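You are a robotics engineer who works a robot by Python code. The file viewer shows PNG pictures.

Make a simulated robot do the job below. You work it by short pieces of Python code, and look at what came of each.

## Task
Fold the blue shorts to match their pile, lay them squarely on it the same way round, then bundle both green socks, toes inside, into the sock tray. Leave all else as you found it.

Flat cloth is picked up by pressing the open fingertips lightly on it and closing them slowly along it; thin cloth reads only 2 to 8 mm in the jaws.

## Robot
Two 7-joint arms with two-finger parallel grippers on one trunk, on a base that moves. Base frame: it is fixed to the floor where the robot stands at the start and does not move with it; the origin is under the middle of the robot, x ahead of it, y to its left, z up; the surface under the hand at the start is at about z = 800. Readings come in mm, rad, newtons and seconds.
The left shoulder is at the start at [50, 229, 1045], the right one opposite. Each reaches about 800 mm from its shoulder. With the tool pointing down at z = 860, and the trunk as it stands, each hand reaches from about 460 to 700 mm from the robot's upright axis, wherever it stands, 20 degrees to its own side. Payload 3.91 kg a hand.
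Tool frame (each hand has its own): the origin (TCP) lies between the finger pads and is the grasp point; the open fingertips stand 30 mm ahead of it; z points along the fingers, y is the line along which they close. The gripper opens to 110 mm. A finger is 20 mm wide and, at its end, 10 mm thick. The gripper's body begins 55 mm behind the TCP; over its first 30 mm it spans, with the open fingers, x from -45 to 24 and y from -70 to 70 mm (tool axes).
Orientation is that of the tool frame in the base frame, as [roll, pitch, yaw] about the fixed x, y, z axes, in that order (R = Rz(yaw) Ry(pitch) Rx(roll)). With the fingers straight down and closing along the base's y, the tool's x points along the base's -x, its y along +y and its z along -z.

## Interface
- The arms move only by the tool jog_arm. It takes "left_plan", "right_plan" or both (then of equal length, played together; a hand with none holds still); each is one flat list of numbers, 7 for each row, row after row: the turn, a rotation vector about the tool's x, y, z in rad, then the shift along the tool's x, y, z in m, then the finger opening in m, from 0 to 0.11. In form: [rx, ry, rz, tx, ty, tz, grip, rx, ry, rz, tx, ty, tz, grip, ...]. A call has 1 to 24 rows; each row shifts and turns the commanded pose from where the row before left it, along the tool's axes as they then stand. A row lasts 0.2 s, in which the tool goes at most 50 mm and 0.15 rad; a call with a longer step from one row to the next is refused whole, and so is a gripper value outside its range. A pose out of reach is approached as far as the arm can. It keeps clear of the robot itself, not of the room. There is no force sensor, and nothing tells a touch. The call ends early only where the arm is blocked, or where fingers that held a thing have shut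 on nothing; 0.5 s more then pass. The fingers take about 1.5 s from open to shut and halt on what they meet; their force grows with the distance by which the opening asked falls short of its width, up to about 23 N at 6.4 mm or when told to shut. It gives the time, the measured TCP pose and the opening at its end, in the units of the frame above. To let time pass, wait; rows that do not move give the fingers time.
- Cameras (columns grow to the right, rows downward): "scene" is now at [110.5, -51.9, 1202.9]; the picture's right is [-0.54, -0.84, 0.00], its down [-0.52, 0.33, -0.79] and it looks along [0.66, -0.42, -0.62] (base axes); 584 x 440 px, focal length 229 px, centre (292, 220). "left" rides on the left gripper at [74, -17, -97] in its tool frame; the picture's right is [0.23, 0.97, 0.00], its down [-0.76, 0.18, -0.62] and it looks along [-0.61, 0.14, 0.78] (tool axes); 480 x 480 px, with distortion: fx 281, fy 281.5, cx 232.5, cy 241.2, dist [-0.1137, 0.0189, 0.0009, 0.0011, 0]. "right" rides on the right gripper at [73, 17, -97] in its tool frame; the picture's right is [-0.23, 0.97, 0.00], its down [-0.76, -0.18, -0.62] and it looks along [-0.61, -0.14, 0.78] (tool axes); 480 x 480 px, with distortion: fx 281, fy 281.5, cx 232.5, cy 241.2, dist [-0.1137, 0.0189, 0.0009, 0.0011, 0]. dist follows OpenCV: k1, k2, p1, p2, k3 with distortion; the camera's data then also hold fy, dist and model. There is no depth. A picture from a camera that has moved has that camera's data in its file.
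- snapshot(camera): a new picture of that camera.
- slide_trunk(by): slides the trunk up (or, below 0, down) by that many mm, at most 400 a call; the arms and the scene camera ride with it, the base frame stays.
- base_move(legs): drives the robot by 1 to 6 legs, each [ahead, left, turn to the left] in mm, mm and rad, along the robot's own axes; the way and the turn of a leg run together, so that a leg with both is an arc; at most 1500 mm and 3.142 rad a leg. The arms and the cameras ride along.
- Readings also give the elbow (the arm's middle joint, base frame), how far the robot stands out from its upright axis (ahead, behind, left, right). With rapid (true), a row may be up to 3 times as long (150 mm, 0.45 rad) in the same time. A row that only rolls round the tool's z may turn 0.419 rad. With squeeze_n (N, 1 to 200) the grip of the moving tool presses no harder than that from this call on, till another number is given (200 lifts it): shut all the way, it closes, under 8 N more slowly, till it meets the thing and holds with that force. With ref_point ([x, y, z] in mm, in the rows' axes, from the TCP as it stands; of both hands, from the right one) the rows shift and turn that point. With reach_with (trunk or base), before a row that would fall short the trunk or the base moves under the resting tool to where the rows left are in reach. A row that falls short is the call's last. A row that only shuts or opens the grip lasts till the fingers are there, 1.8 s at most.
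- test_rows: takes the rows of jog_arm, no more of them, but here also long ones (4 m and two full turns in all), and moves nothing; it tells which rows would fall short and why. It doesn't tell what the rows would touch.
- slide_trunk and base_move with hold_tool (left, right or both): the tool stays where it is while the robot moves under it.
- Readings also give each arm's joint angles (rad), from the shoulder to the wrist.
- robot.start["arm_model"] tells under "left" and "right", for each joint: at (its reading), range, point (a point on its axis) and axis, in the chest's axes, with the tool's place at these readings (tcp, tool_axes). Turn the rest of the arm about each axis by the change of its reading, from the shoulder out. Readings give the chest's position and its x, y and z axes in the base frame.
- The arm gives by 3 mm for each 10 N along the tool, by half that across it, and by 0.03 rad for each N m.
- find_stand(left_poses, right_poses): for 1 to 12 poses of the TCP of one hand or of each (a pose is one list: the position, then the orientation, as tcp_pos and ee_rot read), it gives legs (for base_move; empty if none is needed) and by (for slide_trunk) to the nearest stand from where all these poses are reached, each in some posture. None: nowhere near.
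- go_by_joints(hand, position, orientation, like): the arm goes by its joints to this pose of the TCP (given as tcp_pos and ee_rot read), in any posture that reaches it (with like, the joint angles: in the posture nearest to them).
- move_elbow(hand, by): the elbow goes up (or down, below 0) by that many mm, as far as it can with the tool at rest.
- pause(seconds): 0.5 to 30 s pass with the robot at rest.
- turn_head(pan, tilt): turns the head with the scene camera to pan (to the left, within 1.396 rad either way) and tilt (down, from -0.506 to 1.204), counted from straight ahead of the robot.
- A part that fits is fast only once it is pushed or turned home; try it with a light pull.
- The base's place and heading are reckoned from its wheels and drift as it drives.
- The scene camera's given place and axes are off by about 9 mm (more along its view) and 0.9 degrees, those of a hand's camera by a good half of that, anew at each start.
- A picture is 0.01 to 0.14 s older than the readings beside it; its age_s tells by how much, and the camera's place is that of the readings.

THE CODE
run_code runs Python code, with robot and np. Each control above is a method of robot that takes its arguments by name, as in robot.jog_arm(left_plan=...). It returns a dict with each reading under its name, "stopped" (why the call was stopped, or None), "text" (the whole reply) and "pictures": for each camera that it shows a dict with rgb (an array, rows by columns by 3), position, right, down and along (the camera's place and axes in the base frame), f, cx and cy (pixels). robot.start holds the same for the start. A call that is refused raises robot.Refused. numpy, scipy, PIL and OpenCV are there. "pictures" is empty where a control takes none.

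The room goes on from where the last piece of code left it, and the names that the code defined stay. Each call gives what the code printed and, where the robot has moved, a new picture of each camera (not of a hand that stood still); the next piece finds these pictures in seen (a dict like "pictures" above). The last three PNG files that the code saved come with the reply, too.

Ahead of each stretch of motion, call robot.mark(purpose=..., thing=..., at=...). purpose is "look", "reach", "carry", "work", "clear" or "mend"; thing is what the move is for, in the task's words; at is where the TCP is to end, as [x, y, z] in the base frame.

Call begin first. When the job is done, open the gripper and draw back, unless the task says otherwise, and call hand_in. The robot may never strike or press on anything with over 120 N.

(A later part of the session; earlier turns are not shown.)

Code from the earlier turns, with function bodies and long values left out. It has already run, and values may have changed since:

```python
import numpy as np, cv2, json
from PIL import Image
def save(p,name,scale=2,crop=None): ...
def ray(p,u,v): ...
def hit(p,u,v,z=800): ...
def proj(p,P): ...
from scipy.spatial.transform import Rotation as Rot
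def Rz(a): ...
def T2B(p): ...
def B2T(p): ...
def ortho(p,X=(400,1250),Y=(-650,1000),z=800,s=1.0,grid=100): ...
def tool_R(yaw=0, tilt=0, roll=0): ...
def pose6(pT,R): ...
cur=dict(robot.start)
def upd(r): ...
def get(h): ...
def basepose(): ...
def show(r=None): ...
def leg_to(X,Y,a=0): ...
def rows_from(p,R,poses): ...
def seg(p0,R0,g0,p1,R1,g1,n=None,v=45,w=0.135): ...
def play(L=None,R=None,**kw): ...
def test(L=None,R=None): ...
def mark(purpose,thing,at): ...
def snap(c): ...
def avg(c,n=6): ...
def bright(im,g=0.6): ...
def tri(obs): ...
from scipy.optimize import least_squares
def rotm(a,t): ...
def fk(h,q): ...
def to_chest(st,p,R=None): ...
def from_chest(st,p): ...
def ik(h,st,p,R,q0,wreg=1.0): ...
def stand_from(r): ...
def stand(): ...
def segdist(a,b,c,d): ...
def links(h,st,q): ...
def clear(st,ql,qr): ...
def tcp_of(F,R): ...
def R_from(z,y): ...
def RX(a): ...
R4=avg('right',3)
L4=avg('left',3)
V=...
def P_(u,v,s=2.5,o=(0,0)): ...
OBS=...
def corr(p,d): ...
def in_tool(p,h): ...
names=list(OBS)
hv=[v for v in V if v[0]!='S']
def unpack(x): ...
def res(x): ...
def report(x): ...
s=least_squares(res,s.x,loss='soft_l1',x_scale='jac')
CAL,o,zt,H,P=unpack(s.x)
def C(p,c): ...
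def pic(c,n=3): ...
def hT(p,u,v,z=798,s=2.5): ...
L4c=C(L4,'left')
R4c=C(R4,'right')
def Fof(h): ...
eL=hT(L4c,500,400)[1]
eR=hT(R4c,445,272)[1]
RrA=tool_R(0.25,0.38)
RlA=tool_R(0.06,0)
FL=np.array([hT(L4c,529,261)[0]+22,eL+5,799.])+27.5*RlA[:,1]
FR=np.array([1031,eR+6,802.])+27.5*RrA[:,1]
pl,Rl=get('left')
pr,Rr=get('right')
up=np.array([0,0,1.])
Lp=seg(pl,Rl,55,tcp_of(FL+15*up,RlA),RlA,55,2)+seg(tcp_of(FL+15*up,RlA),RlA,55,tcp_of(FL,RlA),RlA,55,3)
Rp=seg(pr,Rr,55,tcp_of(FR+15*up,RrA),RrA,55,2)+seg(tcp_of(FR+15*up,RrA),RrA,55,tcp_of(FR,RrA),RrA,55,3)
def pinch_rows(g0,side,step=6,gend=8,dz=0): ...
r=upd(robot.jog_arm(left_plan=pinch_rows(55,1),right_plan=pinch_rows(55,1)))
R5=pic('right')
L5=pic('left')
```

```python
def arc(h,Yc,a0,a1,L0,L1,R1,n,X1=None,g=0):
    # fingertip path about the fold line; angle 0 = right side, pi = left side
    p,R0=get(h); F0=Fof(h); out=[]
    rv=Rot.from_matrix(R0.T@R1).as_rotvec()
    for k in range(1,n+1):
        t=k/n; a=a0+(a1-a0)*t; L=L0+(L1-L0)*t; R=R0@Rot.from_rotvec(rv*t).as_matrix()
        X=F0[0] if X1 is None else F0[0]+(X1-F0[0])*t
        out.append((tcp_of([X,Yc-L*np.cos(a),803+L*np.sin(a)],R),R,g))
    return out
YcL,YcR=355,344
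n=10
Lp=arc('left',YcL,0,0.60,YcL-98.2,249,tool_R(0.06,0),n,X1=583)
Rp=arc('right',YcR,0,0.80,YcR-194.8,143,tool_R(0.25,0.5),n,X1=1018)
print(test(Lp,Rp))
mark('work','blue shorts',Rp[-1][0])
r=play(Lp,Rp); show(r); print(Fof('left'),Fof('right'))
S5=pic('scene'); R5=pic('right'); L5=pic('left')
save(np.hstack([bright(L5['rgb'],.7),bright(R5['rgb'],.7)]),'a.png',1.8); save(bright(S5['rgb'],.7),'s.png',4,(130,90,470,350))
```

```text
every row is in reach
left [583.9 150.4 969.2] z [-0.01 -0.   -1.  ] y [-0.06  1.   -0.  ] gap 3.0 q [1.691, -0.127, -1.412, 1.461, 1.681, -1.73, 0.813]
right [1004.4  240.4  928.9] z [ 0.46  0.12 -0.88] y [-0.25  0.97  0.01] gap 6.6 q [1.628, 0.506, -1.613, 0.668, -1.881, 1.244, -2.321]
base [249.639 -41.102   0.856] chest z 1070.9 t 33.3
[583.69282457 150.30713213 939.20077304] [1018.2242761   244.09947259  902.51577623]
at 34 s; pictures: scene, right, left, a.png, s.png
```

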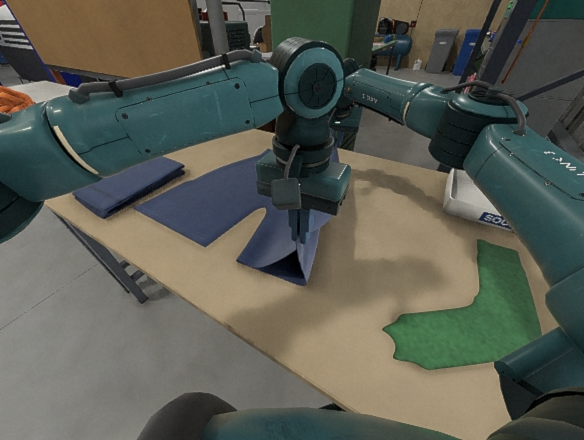

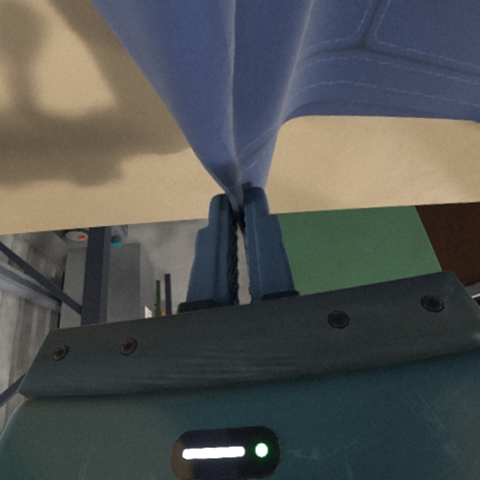

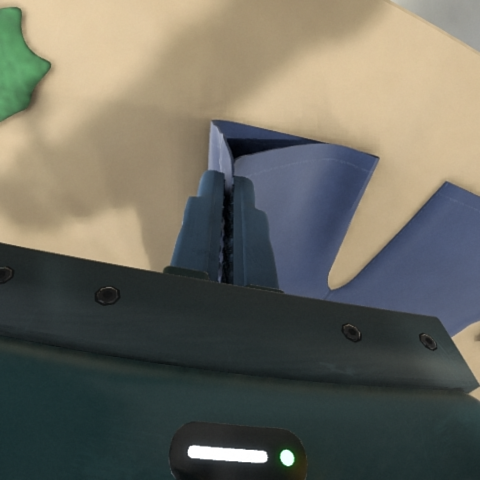

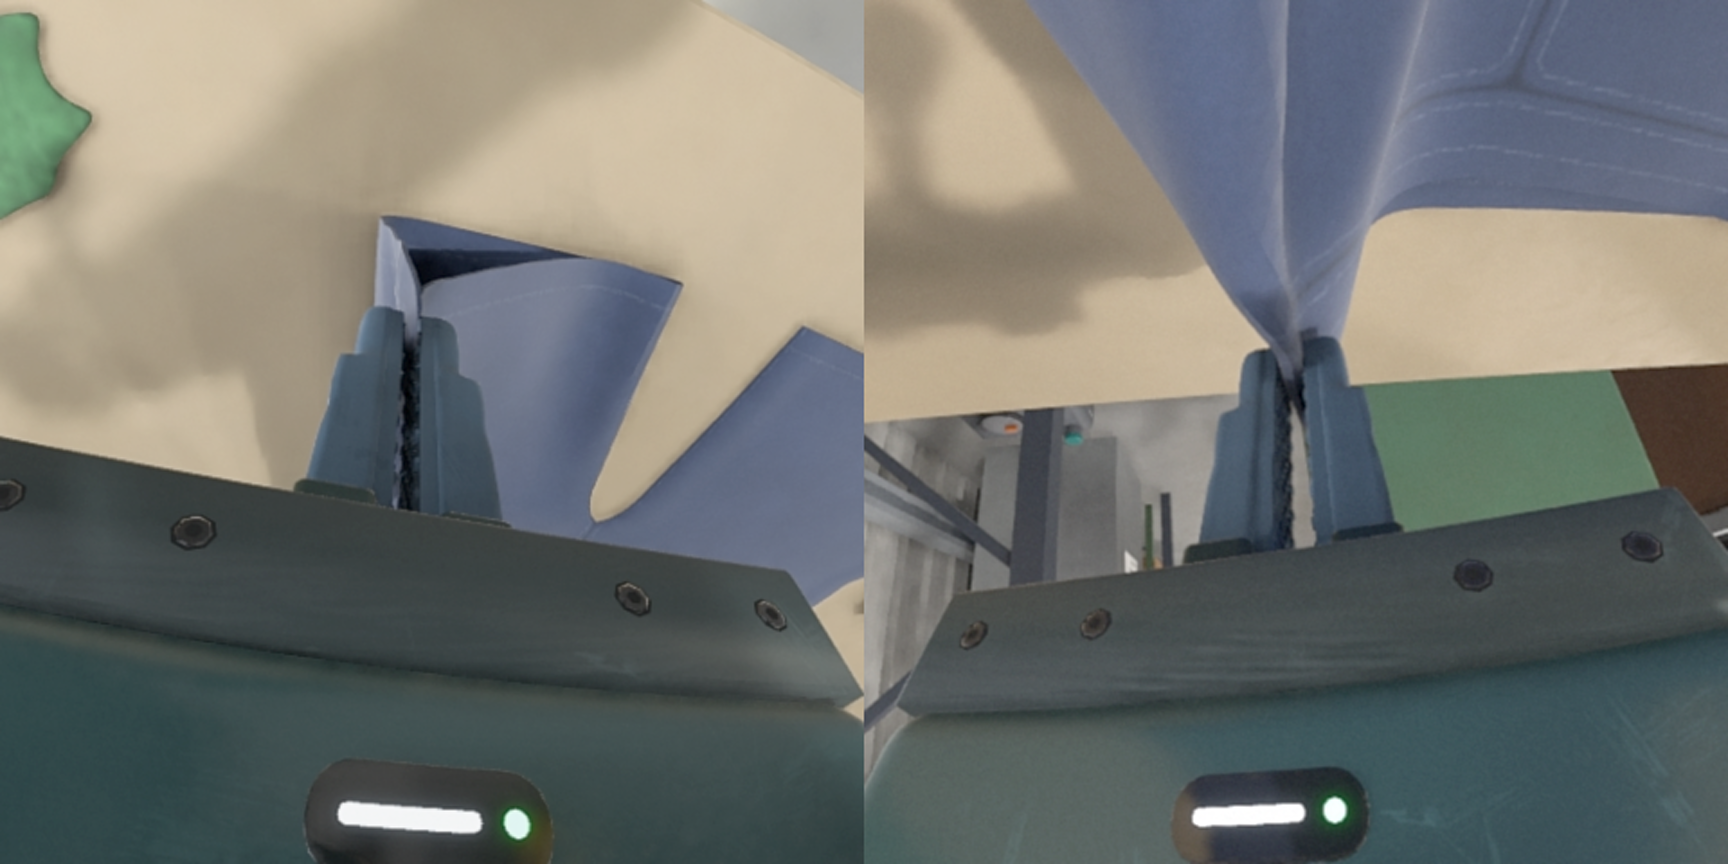

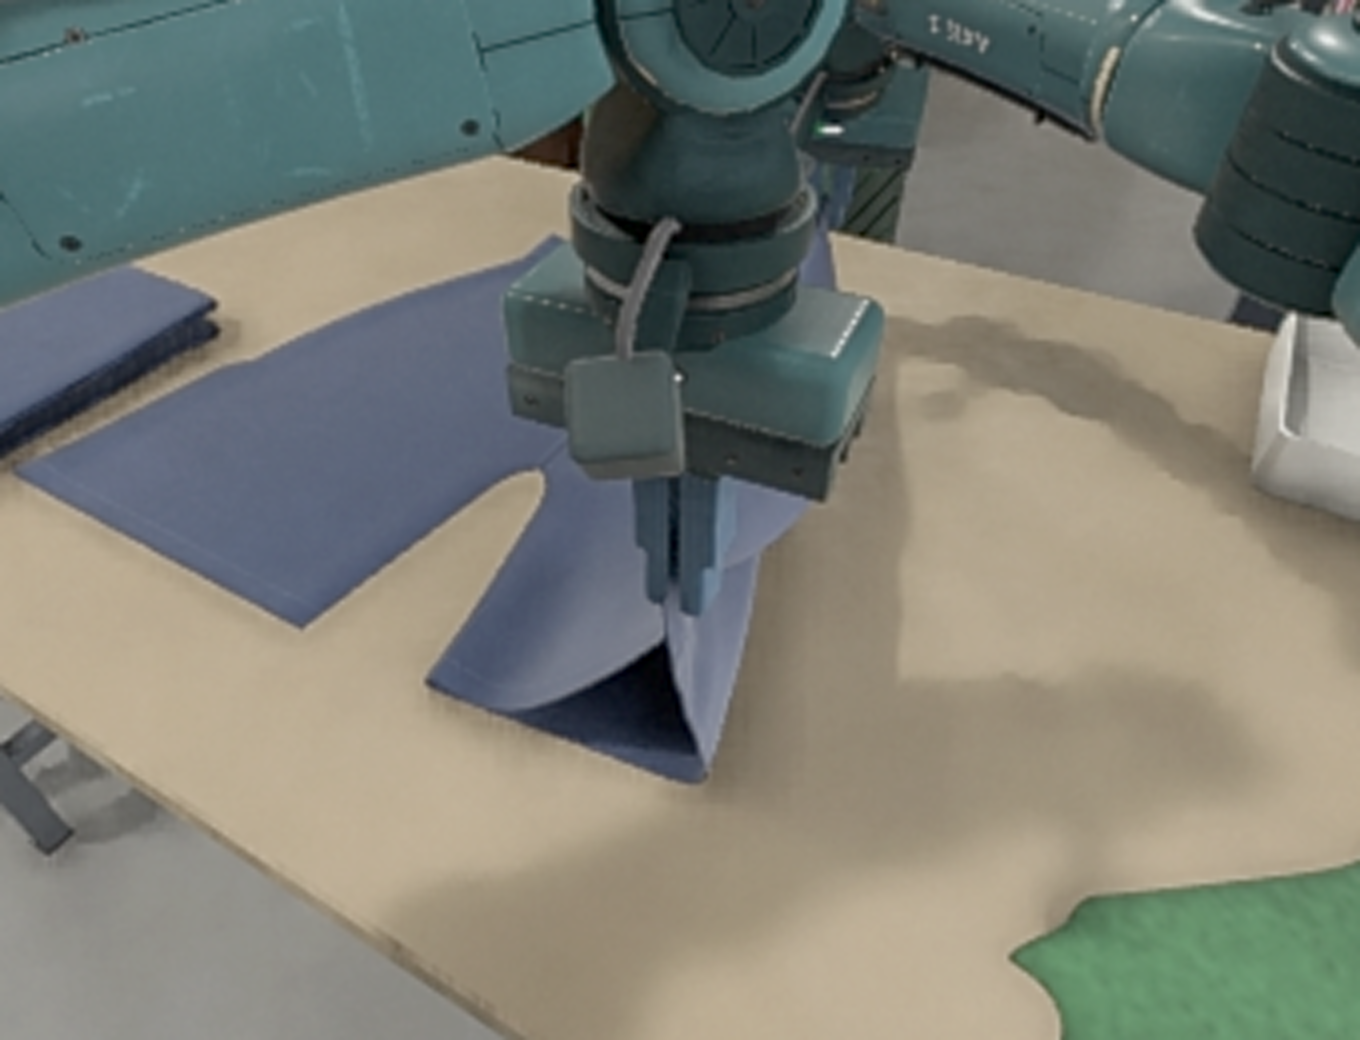

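```python
def mirror(P,a=np.array([566,354.]),b=np.array([1045,343.5])):
    d=(b-a)/np.linalg.norm(b-a); v=np.array(P[:2])-a; return np.r_[a+2*(v@d)*d-v,P[2:]]
def rigid(A,B):
    A=np.array(A)[:,:2];B=np.array(B)[:,:2]
    th=np.arctan2(*(B[1]-B[0])[::-1])-np.arctan2(*(A[1]-A[0])[::-1]); Q=Rz(th)[:2,:2]
    return th,B.mean(0)-Q@A.mean(0)
A=[Fof('left'),Fof('right')]; Bm=[mirror(a) for a in A]; print(A,Bm)
th,t=rigid(A,Bm); x,y,a=basepose(); b=Rz(th)[:2,:2]@[x,y]+t; print(th,b,a+th)
lg=leg_to(b[0],b[1],a+th); print(lg)
st2=(b[0]+2,b[1],a+th,1070)
qL=np.array(cur['left_joint angles']); qR=np.array(cur['right_joint angles'])
for tilt,roll in [(0.5,0.3),(0.7,0.3),(0.7,0.6),(0.7,0.9),(0.85,0.9)]:
    Rr2=RX(-roll)@tool_R(0,tilt); Rl2=RX(-0.9)@tool_R(0,0)
    qr2,er=ik('right',st2,tcp_of([1025,510,830],Rr2),Rr2,qR); ql2,el=ik('left',st2,tcp_of([595,630,835],Rl2),Rl2,qL)
    print('     ',tilt,roll,Rr2[:,2].round(2),qr2.round(2),round(er,1),ql2.round(2),round(el,1),round(clear(st2,ql2,qr2)))
```

```text
[array([583.69282457, 150.30713213, 939.20077304]), array([1018.2242761 ,  244.09947259,  902.51577623])] [array([592.60170783, 556.72190212, 939.20077304]), array([1022.60575497,  443.97836598,  902.51577623])]
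-0.4690056414416285 [208.10324291 536.9737489 ] 0.3869943585583716
[305.6103104714295, 498.72265540655843, -0.4690056414416285]
      0.5 0.3 [ 0.48 -0.26 -0.84] [ 1.49  0.08 -1.69  0.13 -1.96  1.13 -2.65] 7.2 [ 1.04  0.47 -1.18  1.68  1.83 -1.17  0.59] 0.0 270
      0.7 0.3 [ 0.64 -0.23 -0.73] [ 1.51  0.34 -1.8   0.69 -2.16  1.08 -2.26] 0.0 [ 1.04  0.47 -1.18  1.68  1.83 -1.17  0.59] 0.0 302
      0.7 0.6 [ 0.64 -0.43 -0.63] [ 1.46  0.09 -1.91  0.32 -2.19  1.15 -2.45] 0.0 [ 1.04  0.47 -1.18  1.68  1.83 -1.17  0.59] 0.0 246
      0.7 0.9 [ 0.64 -0.6  -0.48] [ 1.38 -0.05 -2.    0.13 -2.3   1.18 -2.57] 15.4 [ 1.04  0.47 -1.18  1.68  1.83 -1.17  0.59] 0.0 201
      0.85 0.9 [ 0.75 -0.52 -0.41] [ 1.41  0.06 -2.08  0.38 -2.38  1.18 -2.4 ] 0.0 [ 1.04  0.47 -1.18  1.68  1.83 -1.17  0.59] 0.0 216
at 34 s; pictures: none, as the robot has not moved
```

```python
mark('work','blue shorts',[1010,444,929])
r=upd(robot.base_move(legs=[lg])); show(r); print(Fof('left'),Fof('right'))
S5=pic('scene'); R5=pic('right'); L5=pic('left')
save(np.hstack([bright(L5['rgb'],.7),bright(R5['rgb'],.7)]),'a.png',1.8); save(bright(S5['rgb'],.7),'s.png',4,(130,90,470,350))
```

```text
left [594.1 546.5 969.2] z [-0.01  0.   -1.  ] y [0.41 0.91 0.  ] gap 3.0 q [1.691, -0.127, -1.412, 1.461, 1.681, -1.73, 0.813]
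right [1008.1  430.9  928.6] z [ 0.47 -0.11 -0.88] y [0.23 0.97 0.01] gap 6.1 q [1.627, 0.506, -1.613, 0.668, -1.881, 1.244, -2.321]
base [2.12727e+02 5.34952e+02 3.76000e-01] chest z 1071.1 t 38.9
[593.87055652 546.57973266 939.20074027] [1022.09010648  427.75805325  902.24438304]
at 39 s; pictures: scene, right, left, a.png, s.png
```

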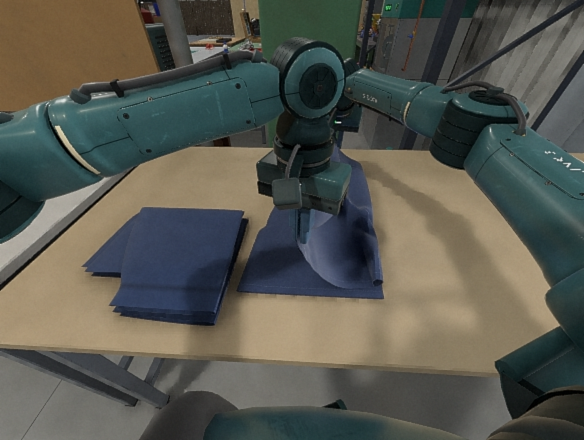

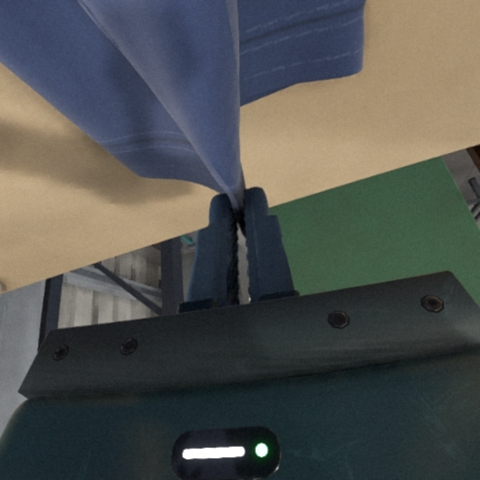

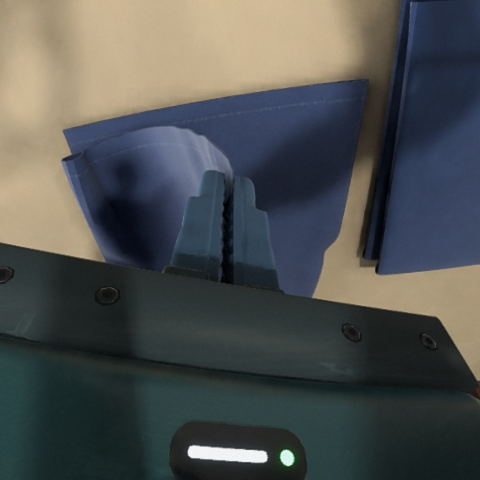

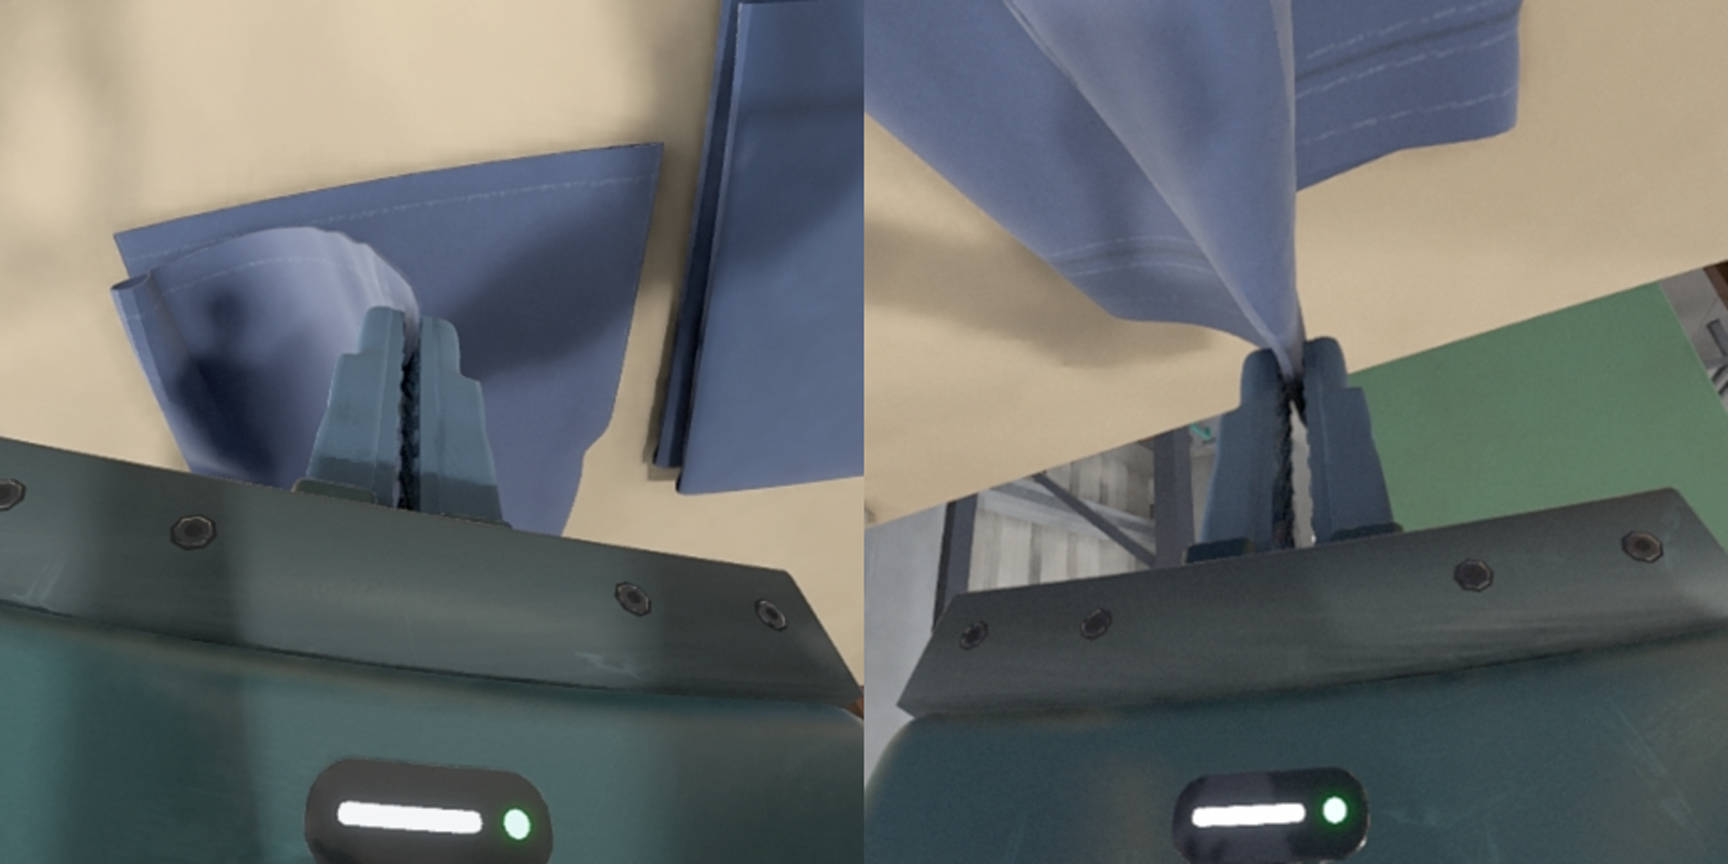

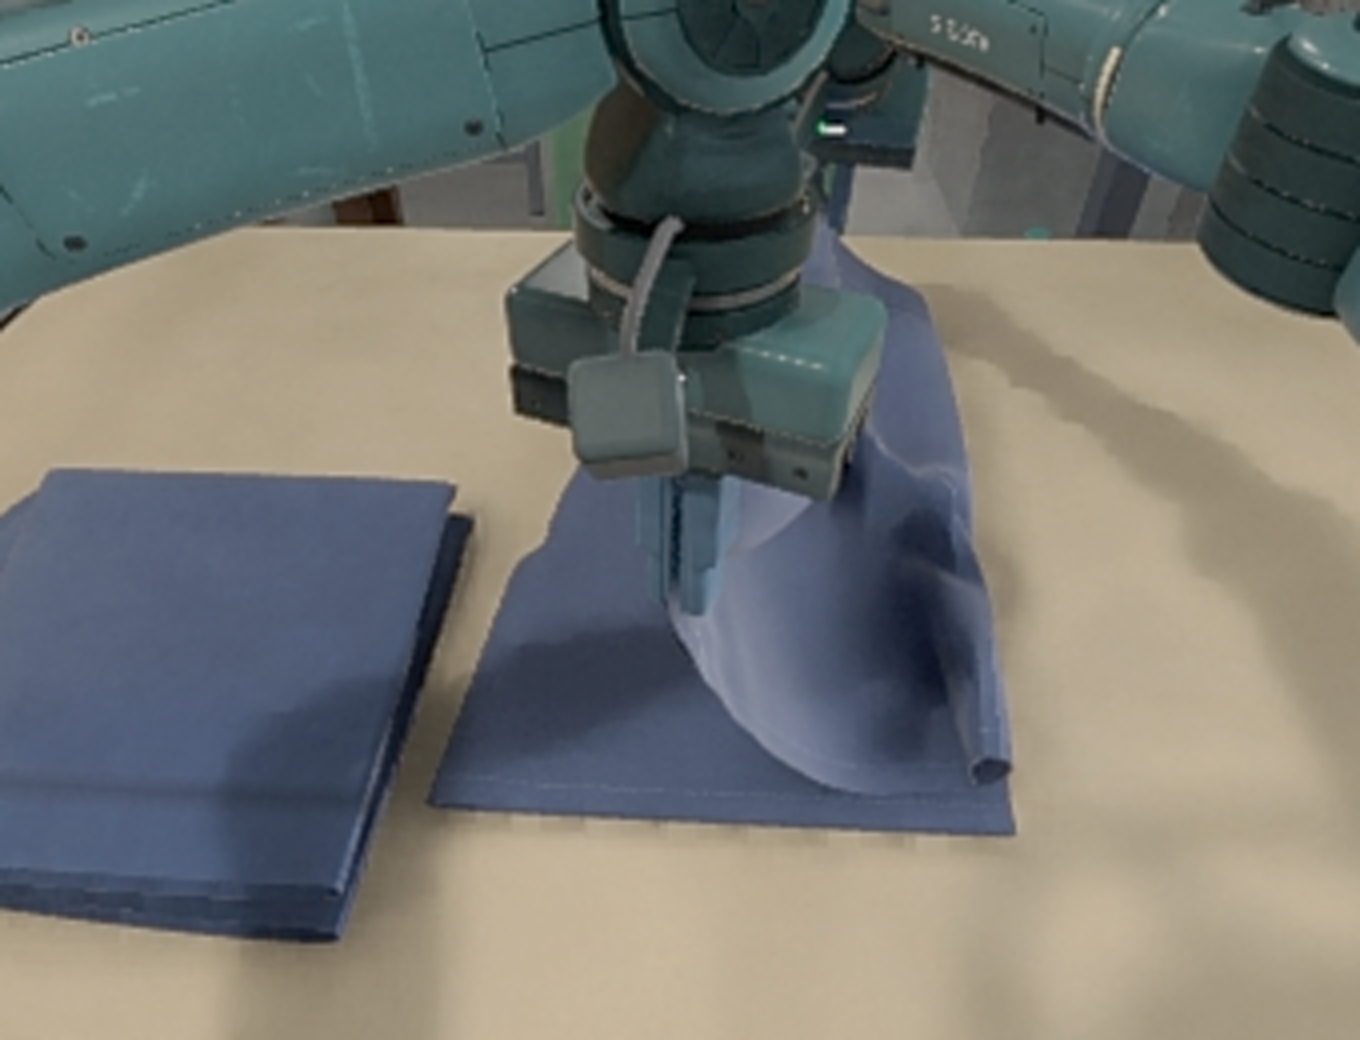

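```python
kw=dict(X=(450,1120),Y=(250,800),s=1.15,grid=50,z=801)
Image.fromarray(np.hstack([bright(ortho(p,**kw),.7) for p in (S5,L5,R5)])).save('o.png')
print('D',hT(L5,663,143,801,1.8),'C',hT(L5,114,234,801,1.8),'upper inner',hT(L5,111,289,808,1.8),'waistL',hT(R5,1516-864,125,806,1.8))
print('S: D',B2T(hit(S5,*P_(427,804,4,(130,90)),801)),'C',B2T(hit(S5,*P_(1015,834,4,(130,90)),801)))
save(bright(S5['rgb'],.6),'s.png',10,(280,190,400,310))
```

```text
D [579.2 672.8 801. ] C [567.1 390.5 801. ] upper inner [593.1 377.7 808. ] waistL [1054.6  522.1  806. ]
S: D [573.44263039 666.10031796 801.        ] C [561.70777381 385.3142735  801.        ]
at 39 s; pictures: o.png, s.png
```

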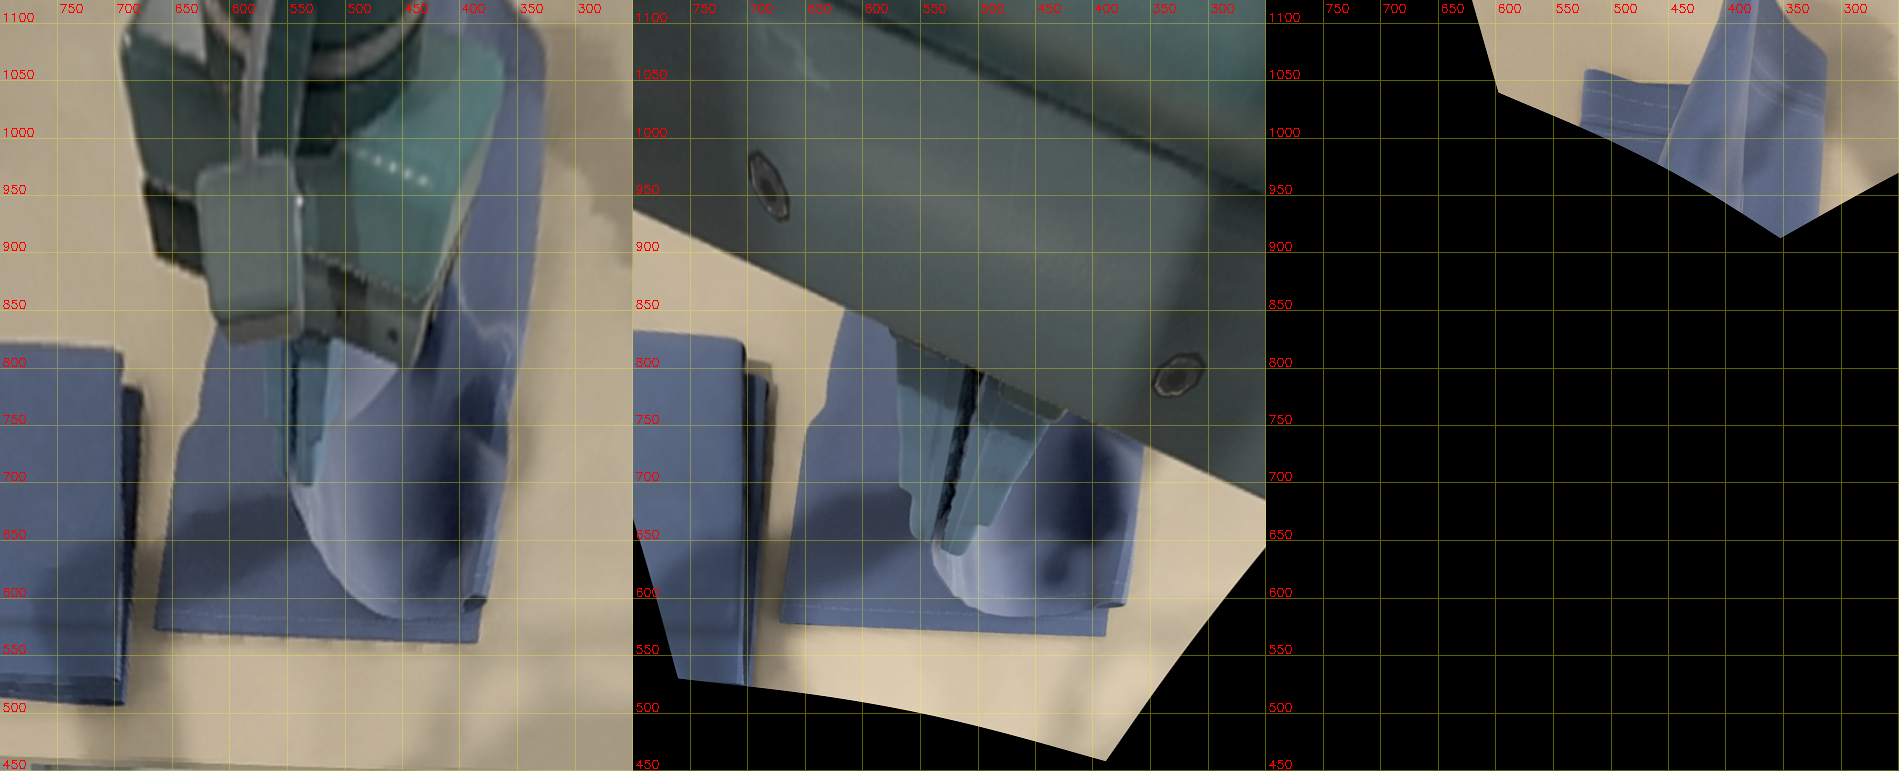

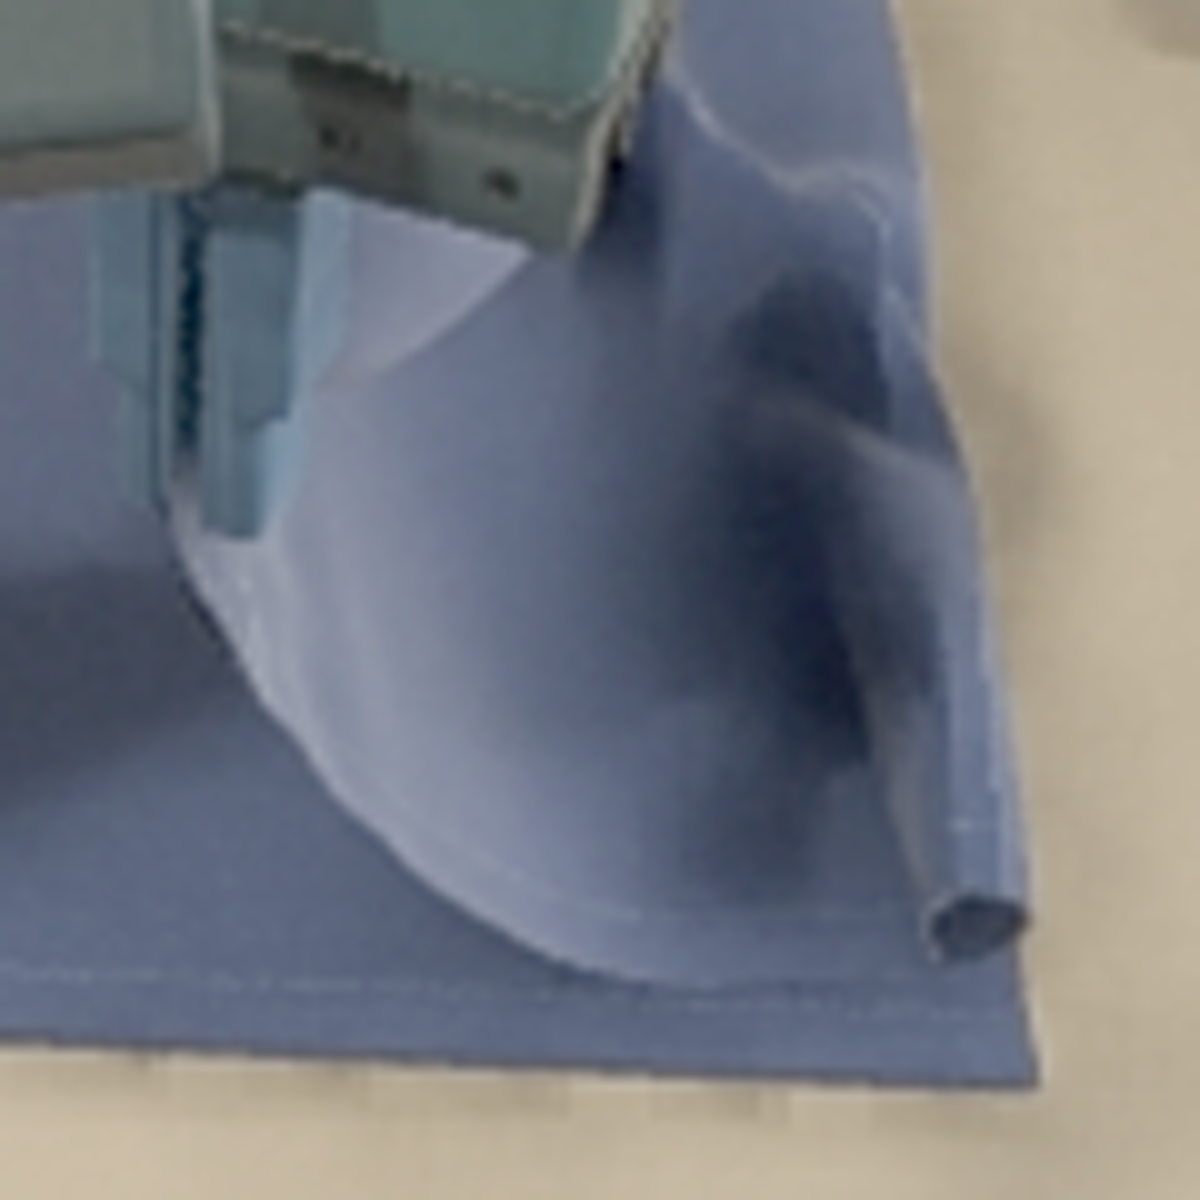

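```python
def path(h,pts,R1,n,g=0,g1=None):
    # smooth fingertip path through pts (from the present fingertip), orientation slerped
    from scipy.interpolate import PchipInterpolator,CubicSpline
    p,R0=get(h); P=np.array([Fof(h)]+[np.array(q,float) for q in pts])
    d=np.r_[0,np.cumsum(np.linalg.norm(np.diff(P,axis=0),axis=1))]; d/=d[-1]
    f=PchipInterpolator(d,P); rv=Rot.from_matrix(R0.T@R1).as_rotvec(); out=[]
    for k in range(1,n+1):
        t=k/n; R=R0@Rot.from_rotvec(rv*t).as_matrix()
        out.append((tcp_of(f(t),R),R,g if g1 is None else g+(g1-g)*t))
    return out
RlB=RX(-0.6)@tool_R(-0.08,0); RrB=RX(-0.35)@tool_R(-0.15,0.6)
n=10
Lp=path('left',[[593,600,895],[592,630,835]],RlB,n); Rp=path('right',[[1022,458,870],[1022,477,830]],RrB,n)
print(test(Lp,Rp))
mark('work','blue shorts',Rp[-1][0])
r=play(Lp,Rp); show(r); print(Fof('left'),Fof('right'))
S5=pic('scene'); R5=pic('right'); L5=pic('left')
save(np.hstack([bright(L5['rgb'],.7),bright(R5['rgb'],.7)]),'a.png',1.8); save(bright(S5['rgb'],.7),'s.png',5,(180,120,430,330))
Image.fromarray(np.hstack([bright(ortho(p,**kw),.7) for p in (S5,L5,R5)])).save('o.png')
```

```text
every row is in reach
left [591.9 646.5 859.5] z [-0.   -0.56 -0.83] y [ 0.08  0.82 -0.56] gap 3.0 q [1.215, 0.442, -1.311, 1.756, 1.663, -1.264, 0.764]
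right [1004.9  487.9  853.3] z [ 0.56 -0.36 -0.75] y [ 0.15  0.93 -0.33] gap 6.1 q [1.496, 0.216, -1.808, 0.456, -2.1, 1.18, -2.279]
base [2.12873e+02 5.35121e+02 3.76000e-01] chest z 1071.7 t 41.7
[591.8400291  629.51665658 834.73902582] [1021.68586342  477.08181047  830.86929948]
at 42 s; pictures: scene, right, left, a.png, s.png, o.png
```

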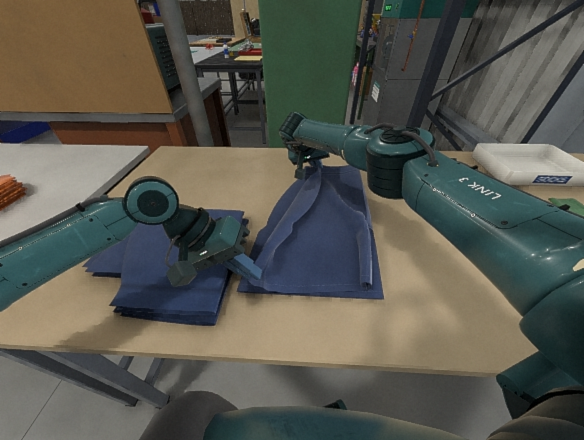

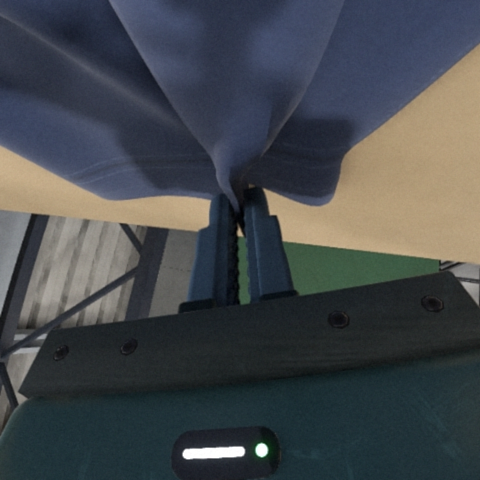

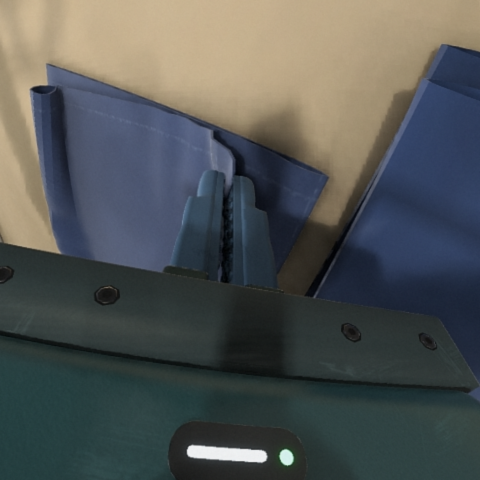

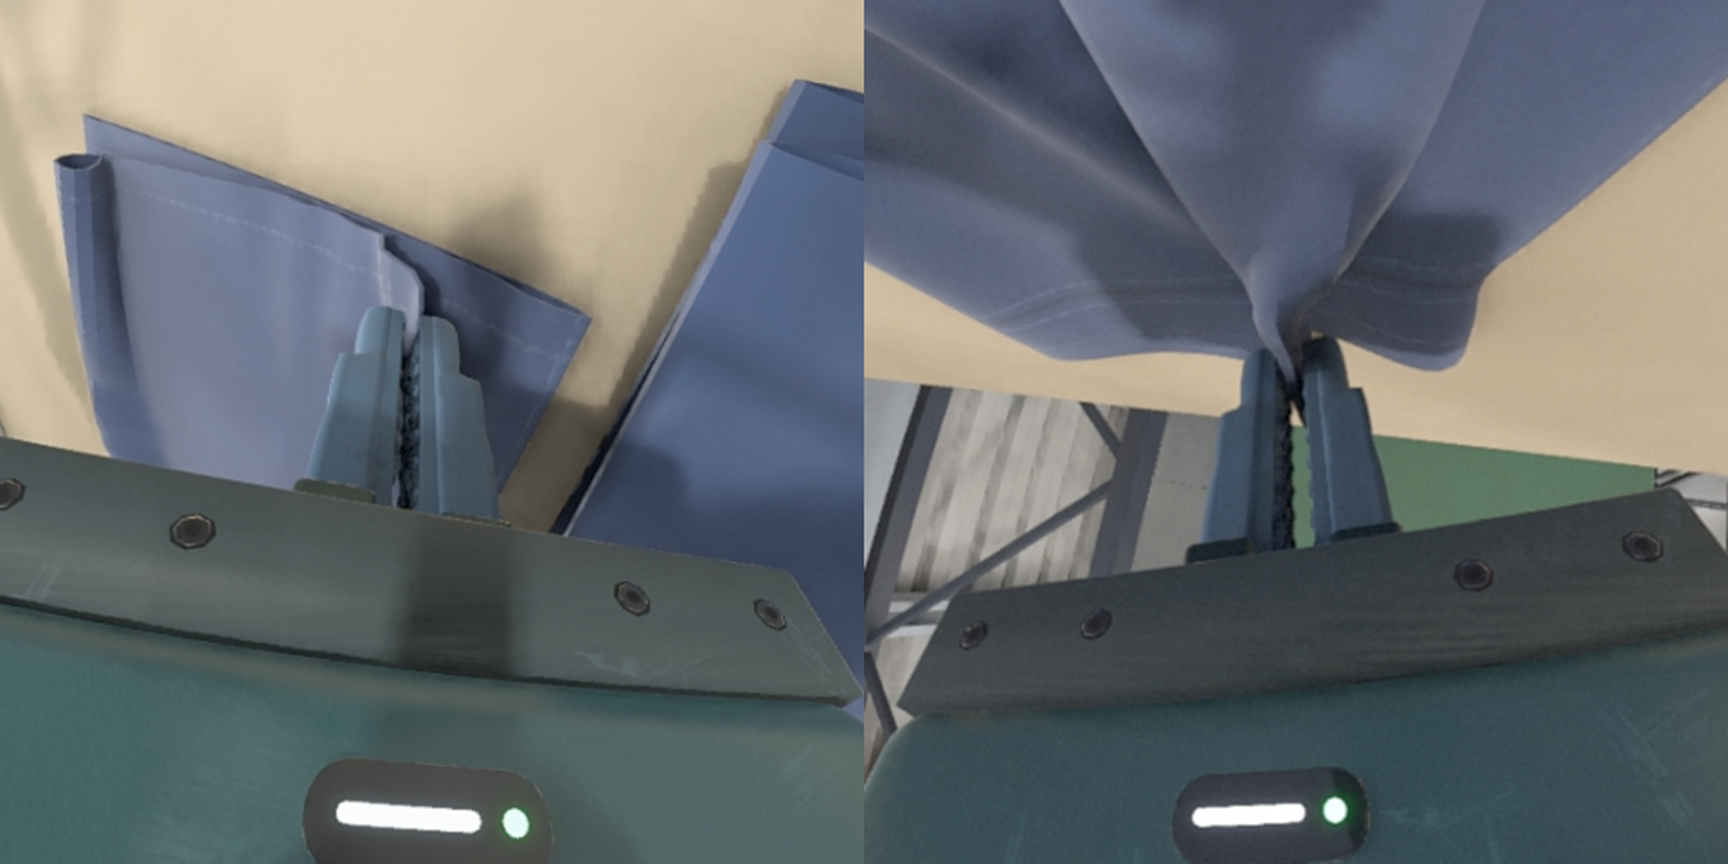

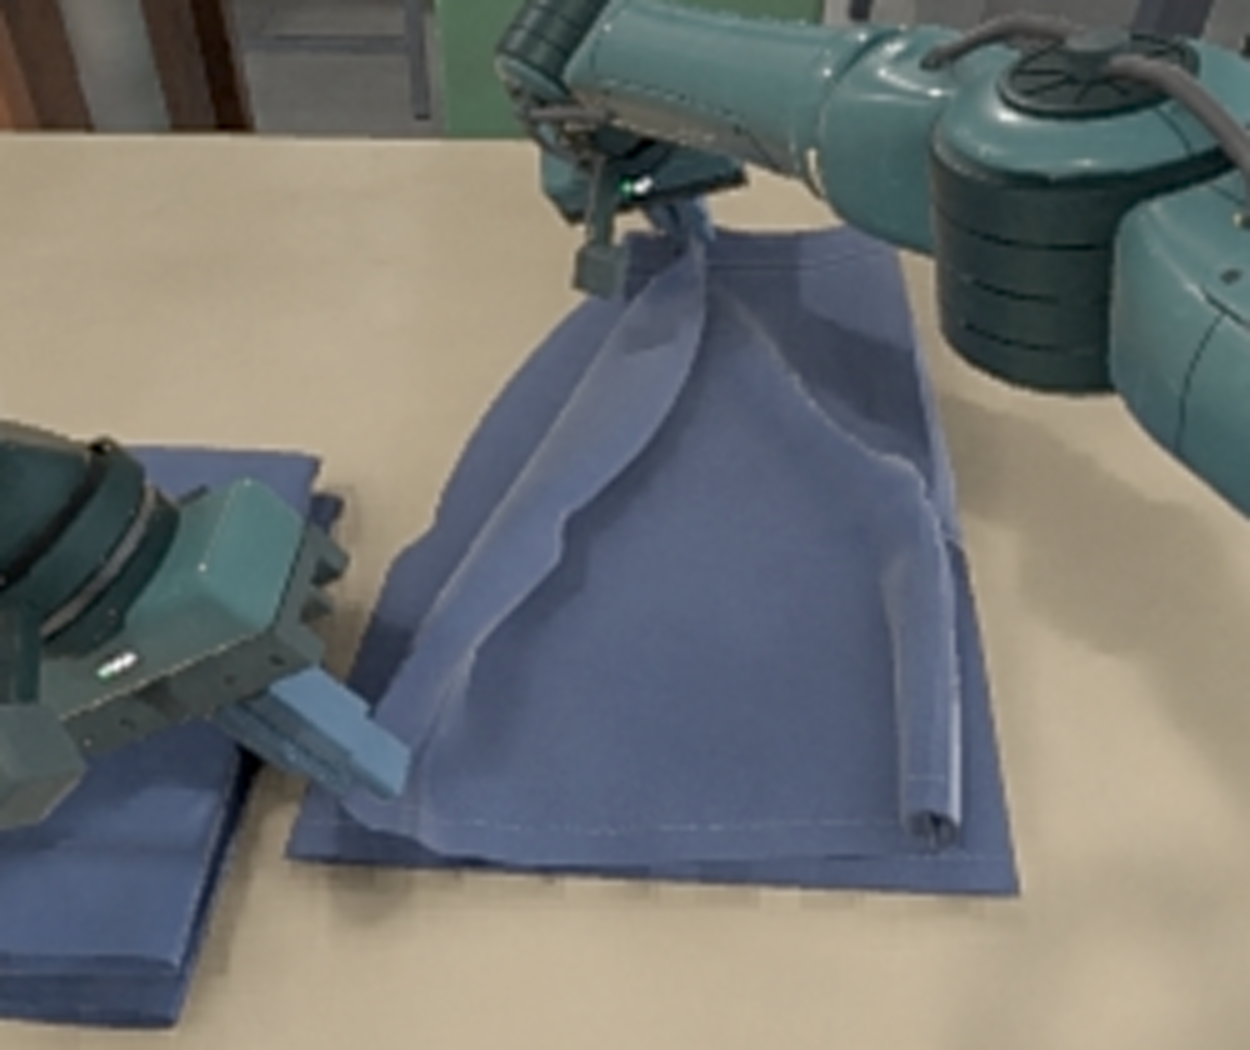

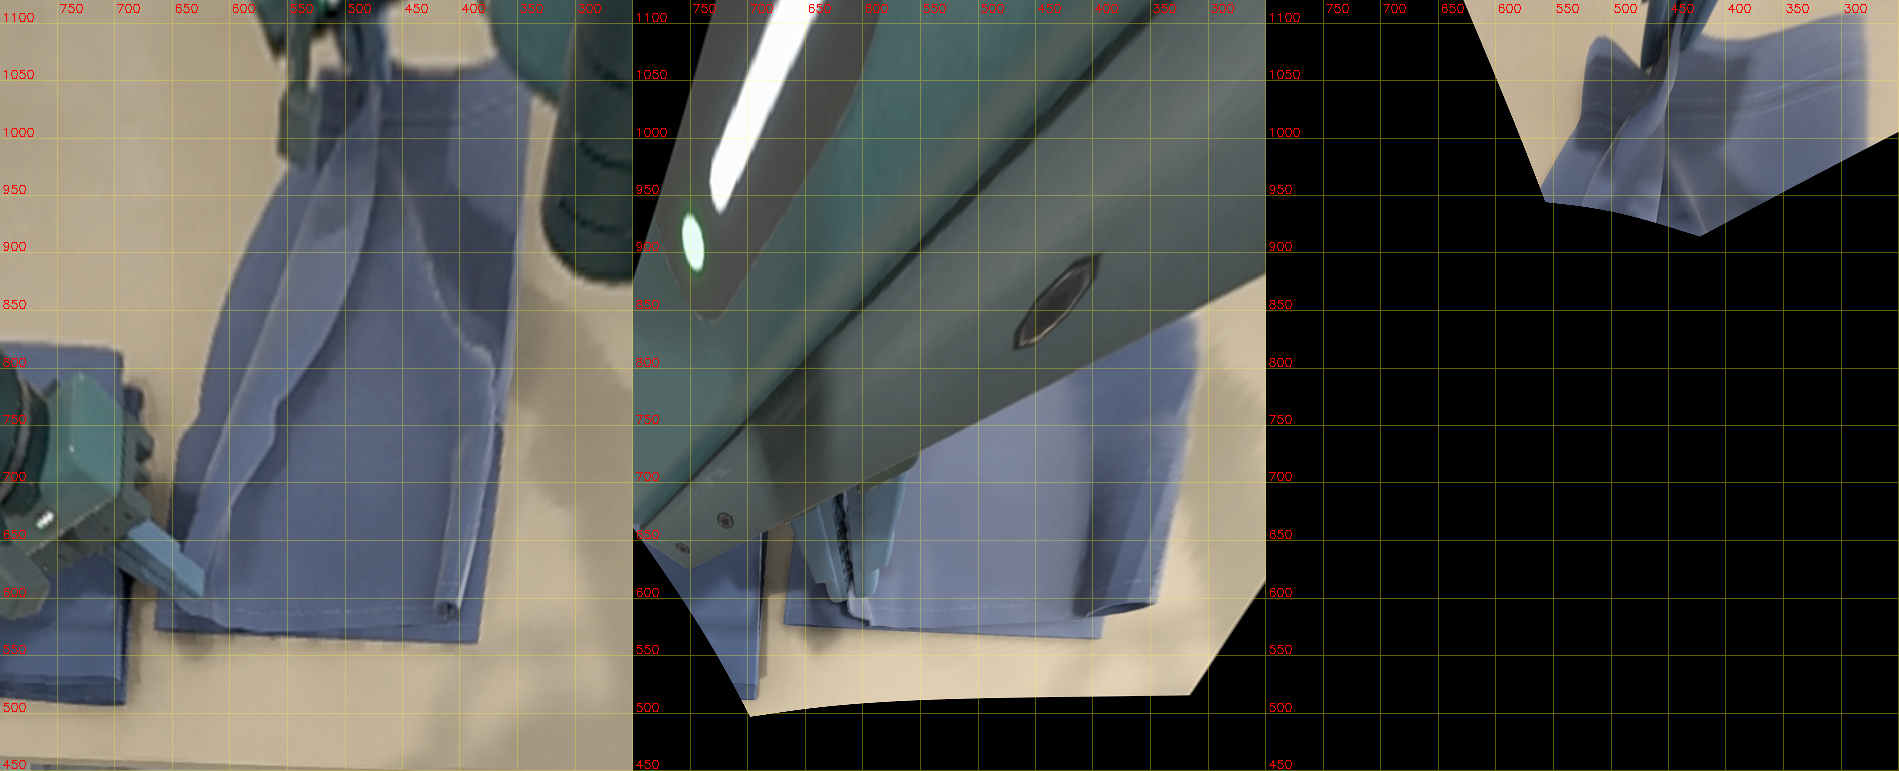

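```python
def F2(F,R,g): return (tcp_of(F,R),R,g)
Lp=[F2([593,634,824],RlB,0),F2([594,638,815],RlB,0),F2([594,638,815],RlB,0),F2([594,638,816],RlB,14),F2([594,640,818],RlB,26),F2([594,644,821],RlB,32)]
Rp=[F2([1021,481,823],RrB,0),F2([1019,485,817],RrB,0),F2([1019,485,817],RrB,0),F2([1019,485,818],RrB,16),F2([1019,488,820],RrB,28),F2([1019,492,822],RrB,34)]
RlC=tool_R(-0.1,0); RrC=tool_R(-0.25,0.45)
Lp+=[F2([594,656,830],RlB,34)]+seg(tcp_of([594,656,830],RlB),RlB,34,tcp_of([600,690,910],RlC),RlC,40,5)
Rp+=[F2([1016,504,830],RrB,34)]+seg(tcp_of([1016,504,830],RrB),RrB,34,tcp_of([980,535,905],RrC),RrC,40,5)
print(test(Lp,Rp))
mark('clear','blue shorts',Rp[-1][0])
r=play(Lp,Rp); show(r); print(Fof('left'),Fof('right'))
S5=pic('scene'); R5=pic('right'); L5=pic('left')
save(np.hstack([bright(L5['rgb'],.7),bright(R5['rgb'],.7)]),'a.png',1.8); save(bright(S5['rgb'],.7),'s.png',5,(180,120,430,330))
Image.fromarray(np.hstack([bright(ortho(p,**kw),.7) for p in (S5,L5,R5)])).save('o.png')
```

```text
every row is in reach
left [599.9 690.9 940.5] z [-0. -0. -1.] y [ 0.1  1.  -0. ] gap 40.8 q [1.599, 0.283, -1.421, 1.689, 1.621, -1.723, 0.944]
right [967.9 538.8 931.2] z [ 0.42 -0.11 -0.9 ] y [ 0.24  0.97 -0.  ] gap 39.7 q [1.637, 0.311, -1.618, 0.661, -1.89, 1.356, -2.136]
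base [2.12781e+02 5.35083e+02 3.76000e-01] chest z 1072.0 t 45.2
[599.87779709 690.76237364 910.50025361] [980.56254778 535.54665149 904.21302348]
at 45 s; pictures: scene, right, left, a.png, s.png, o.png
```

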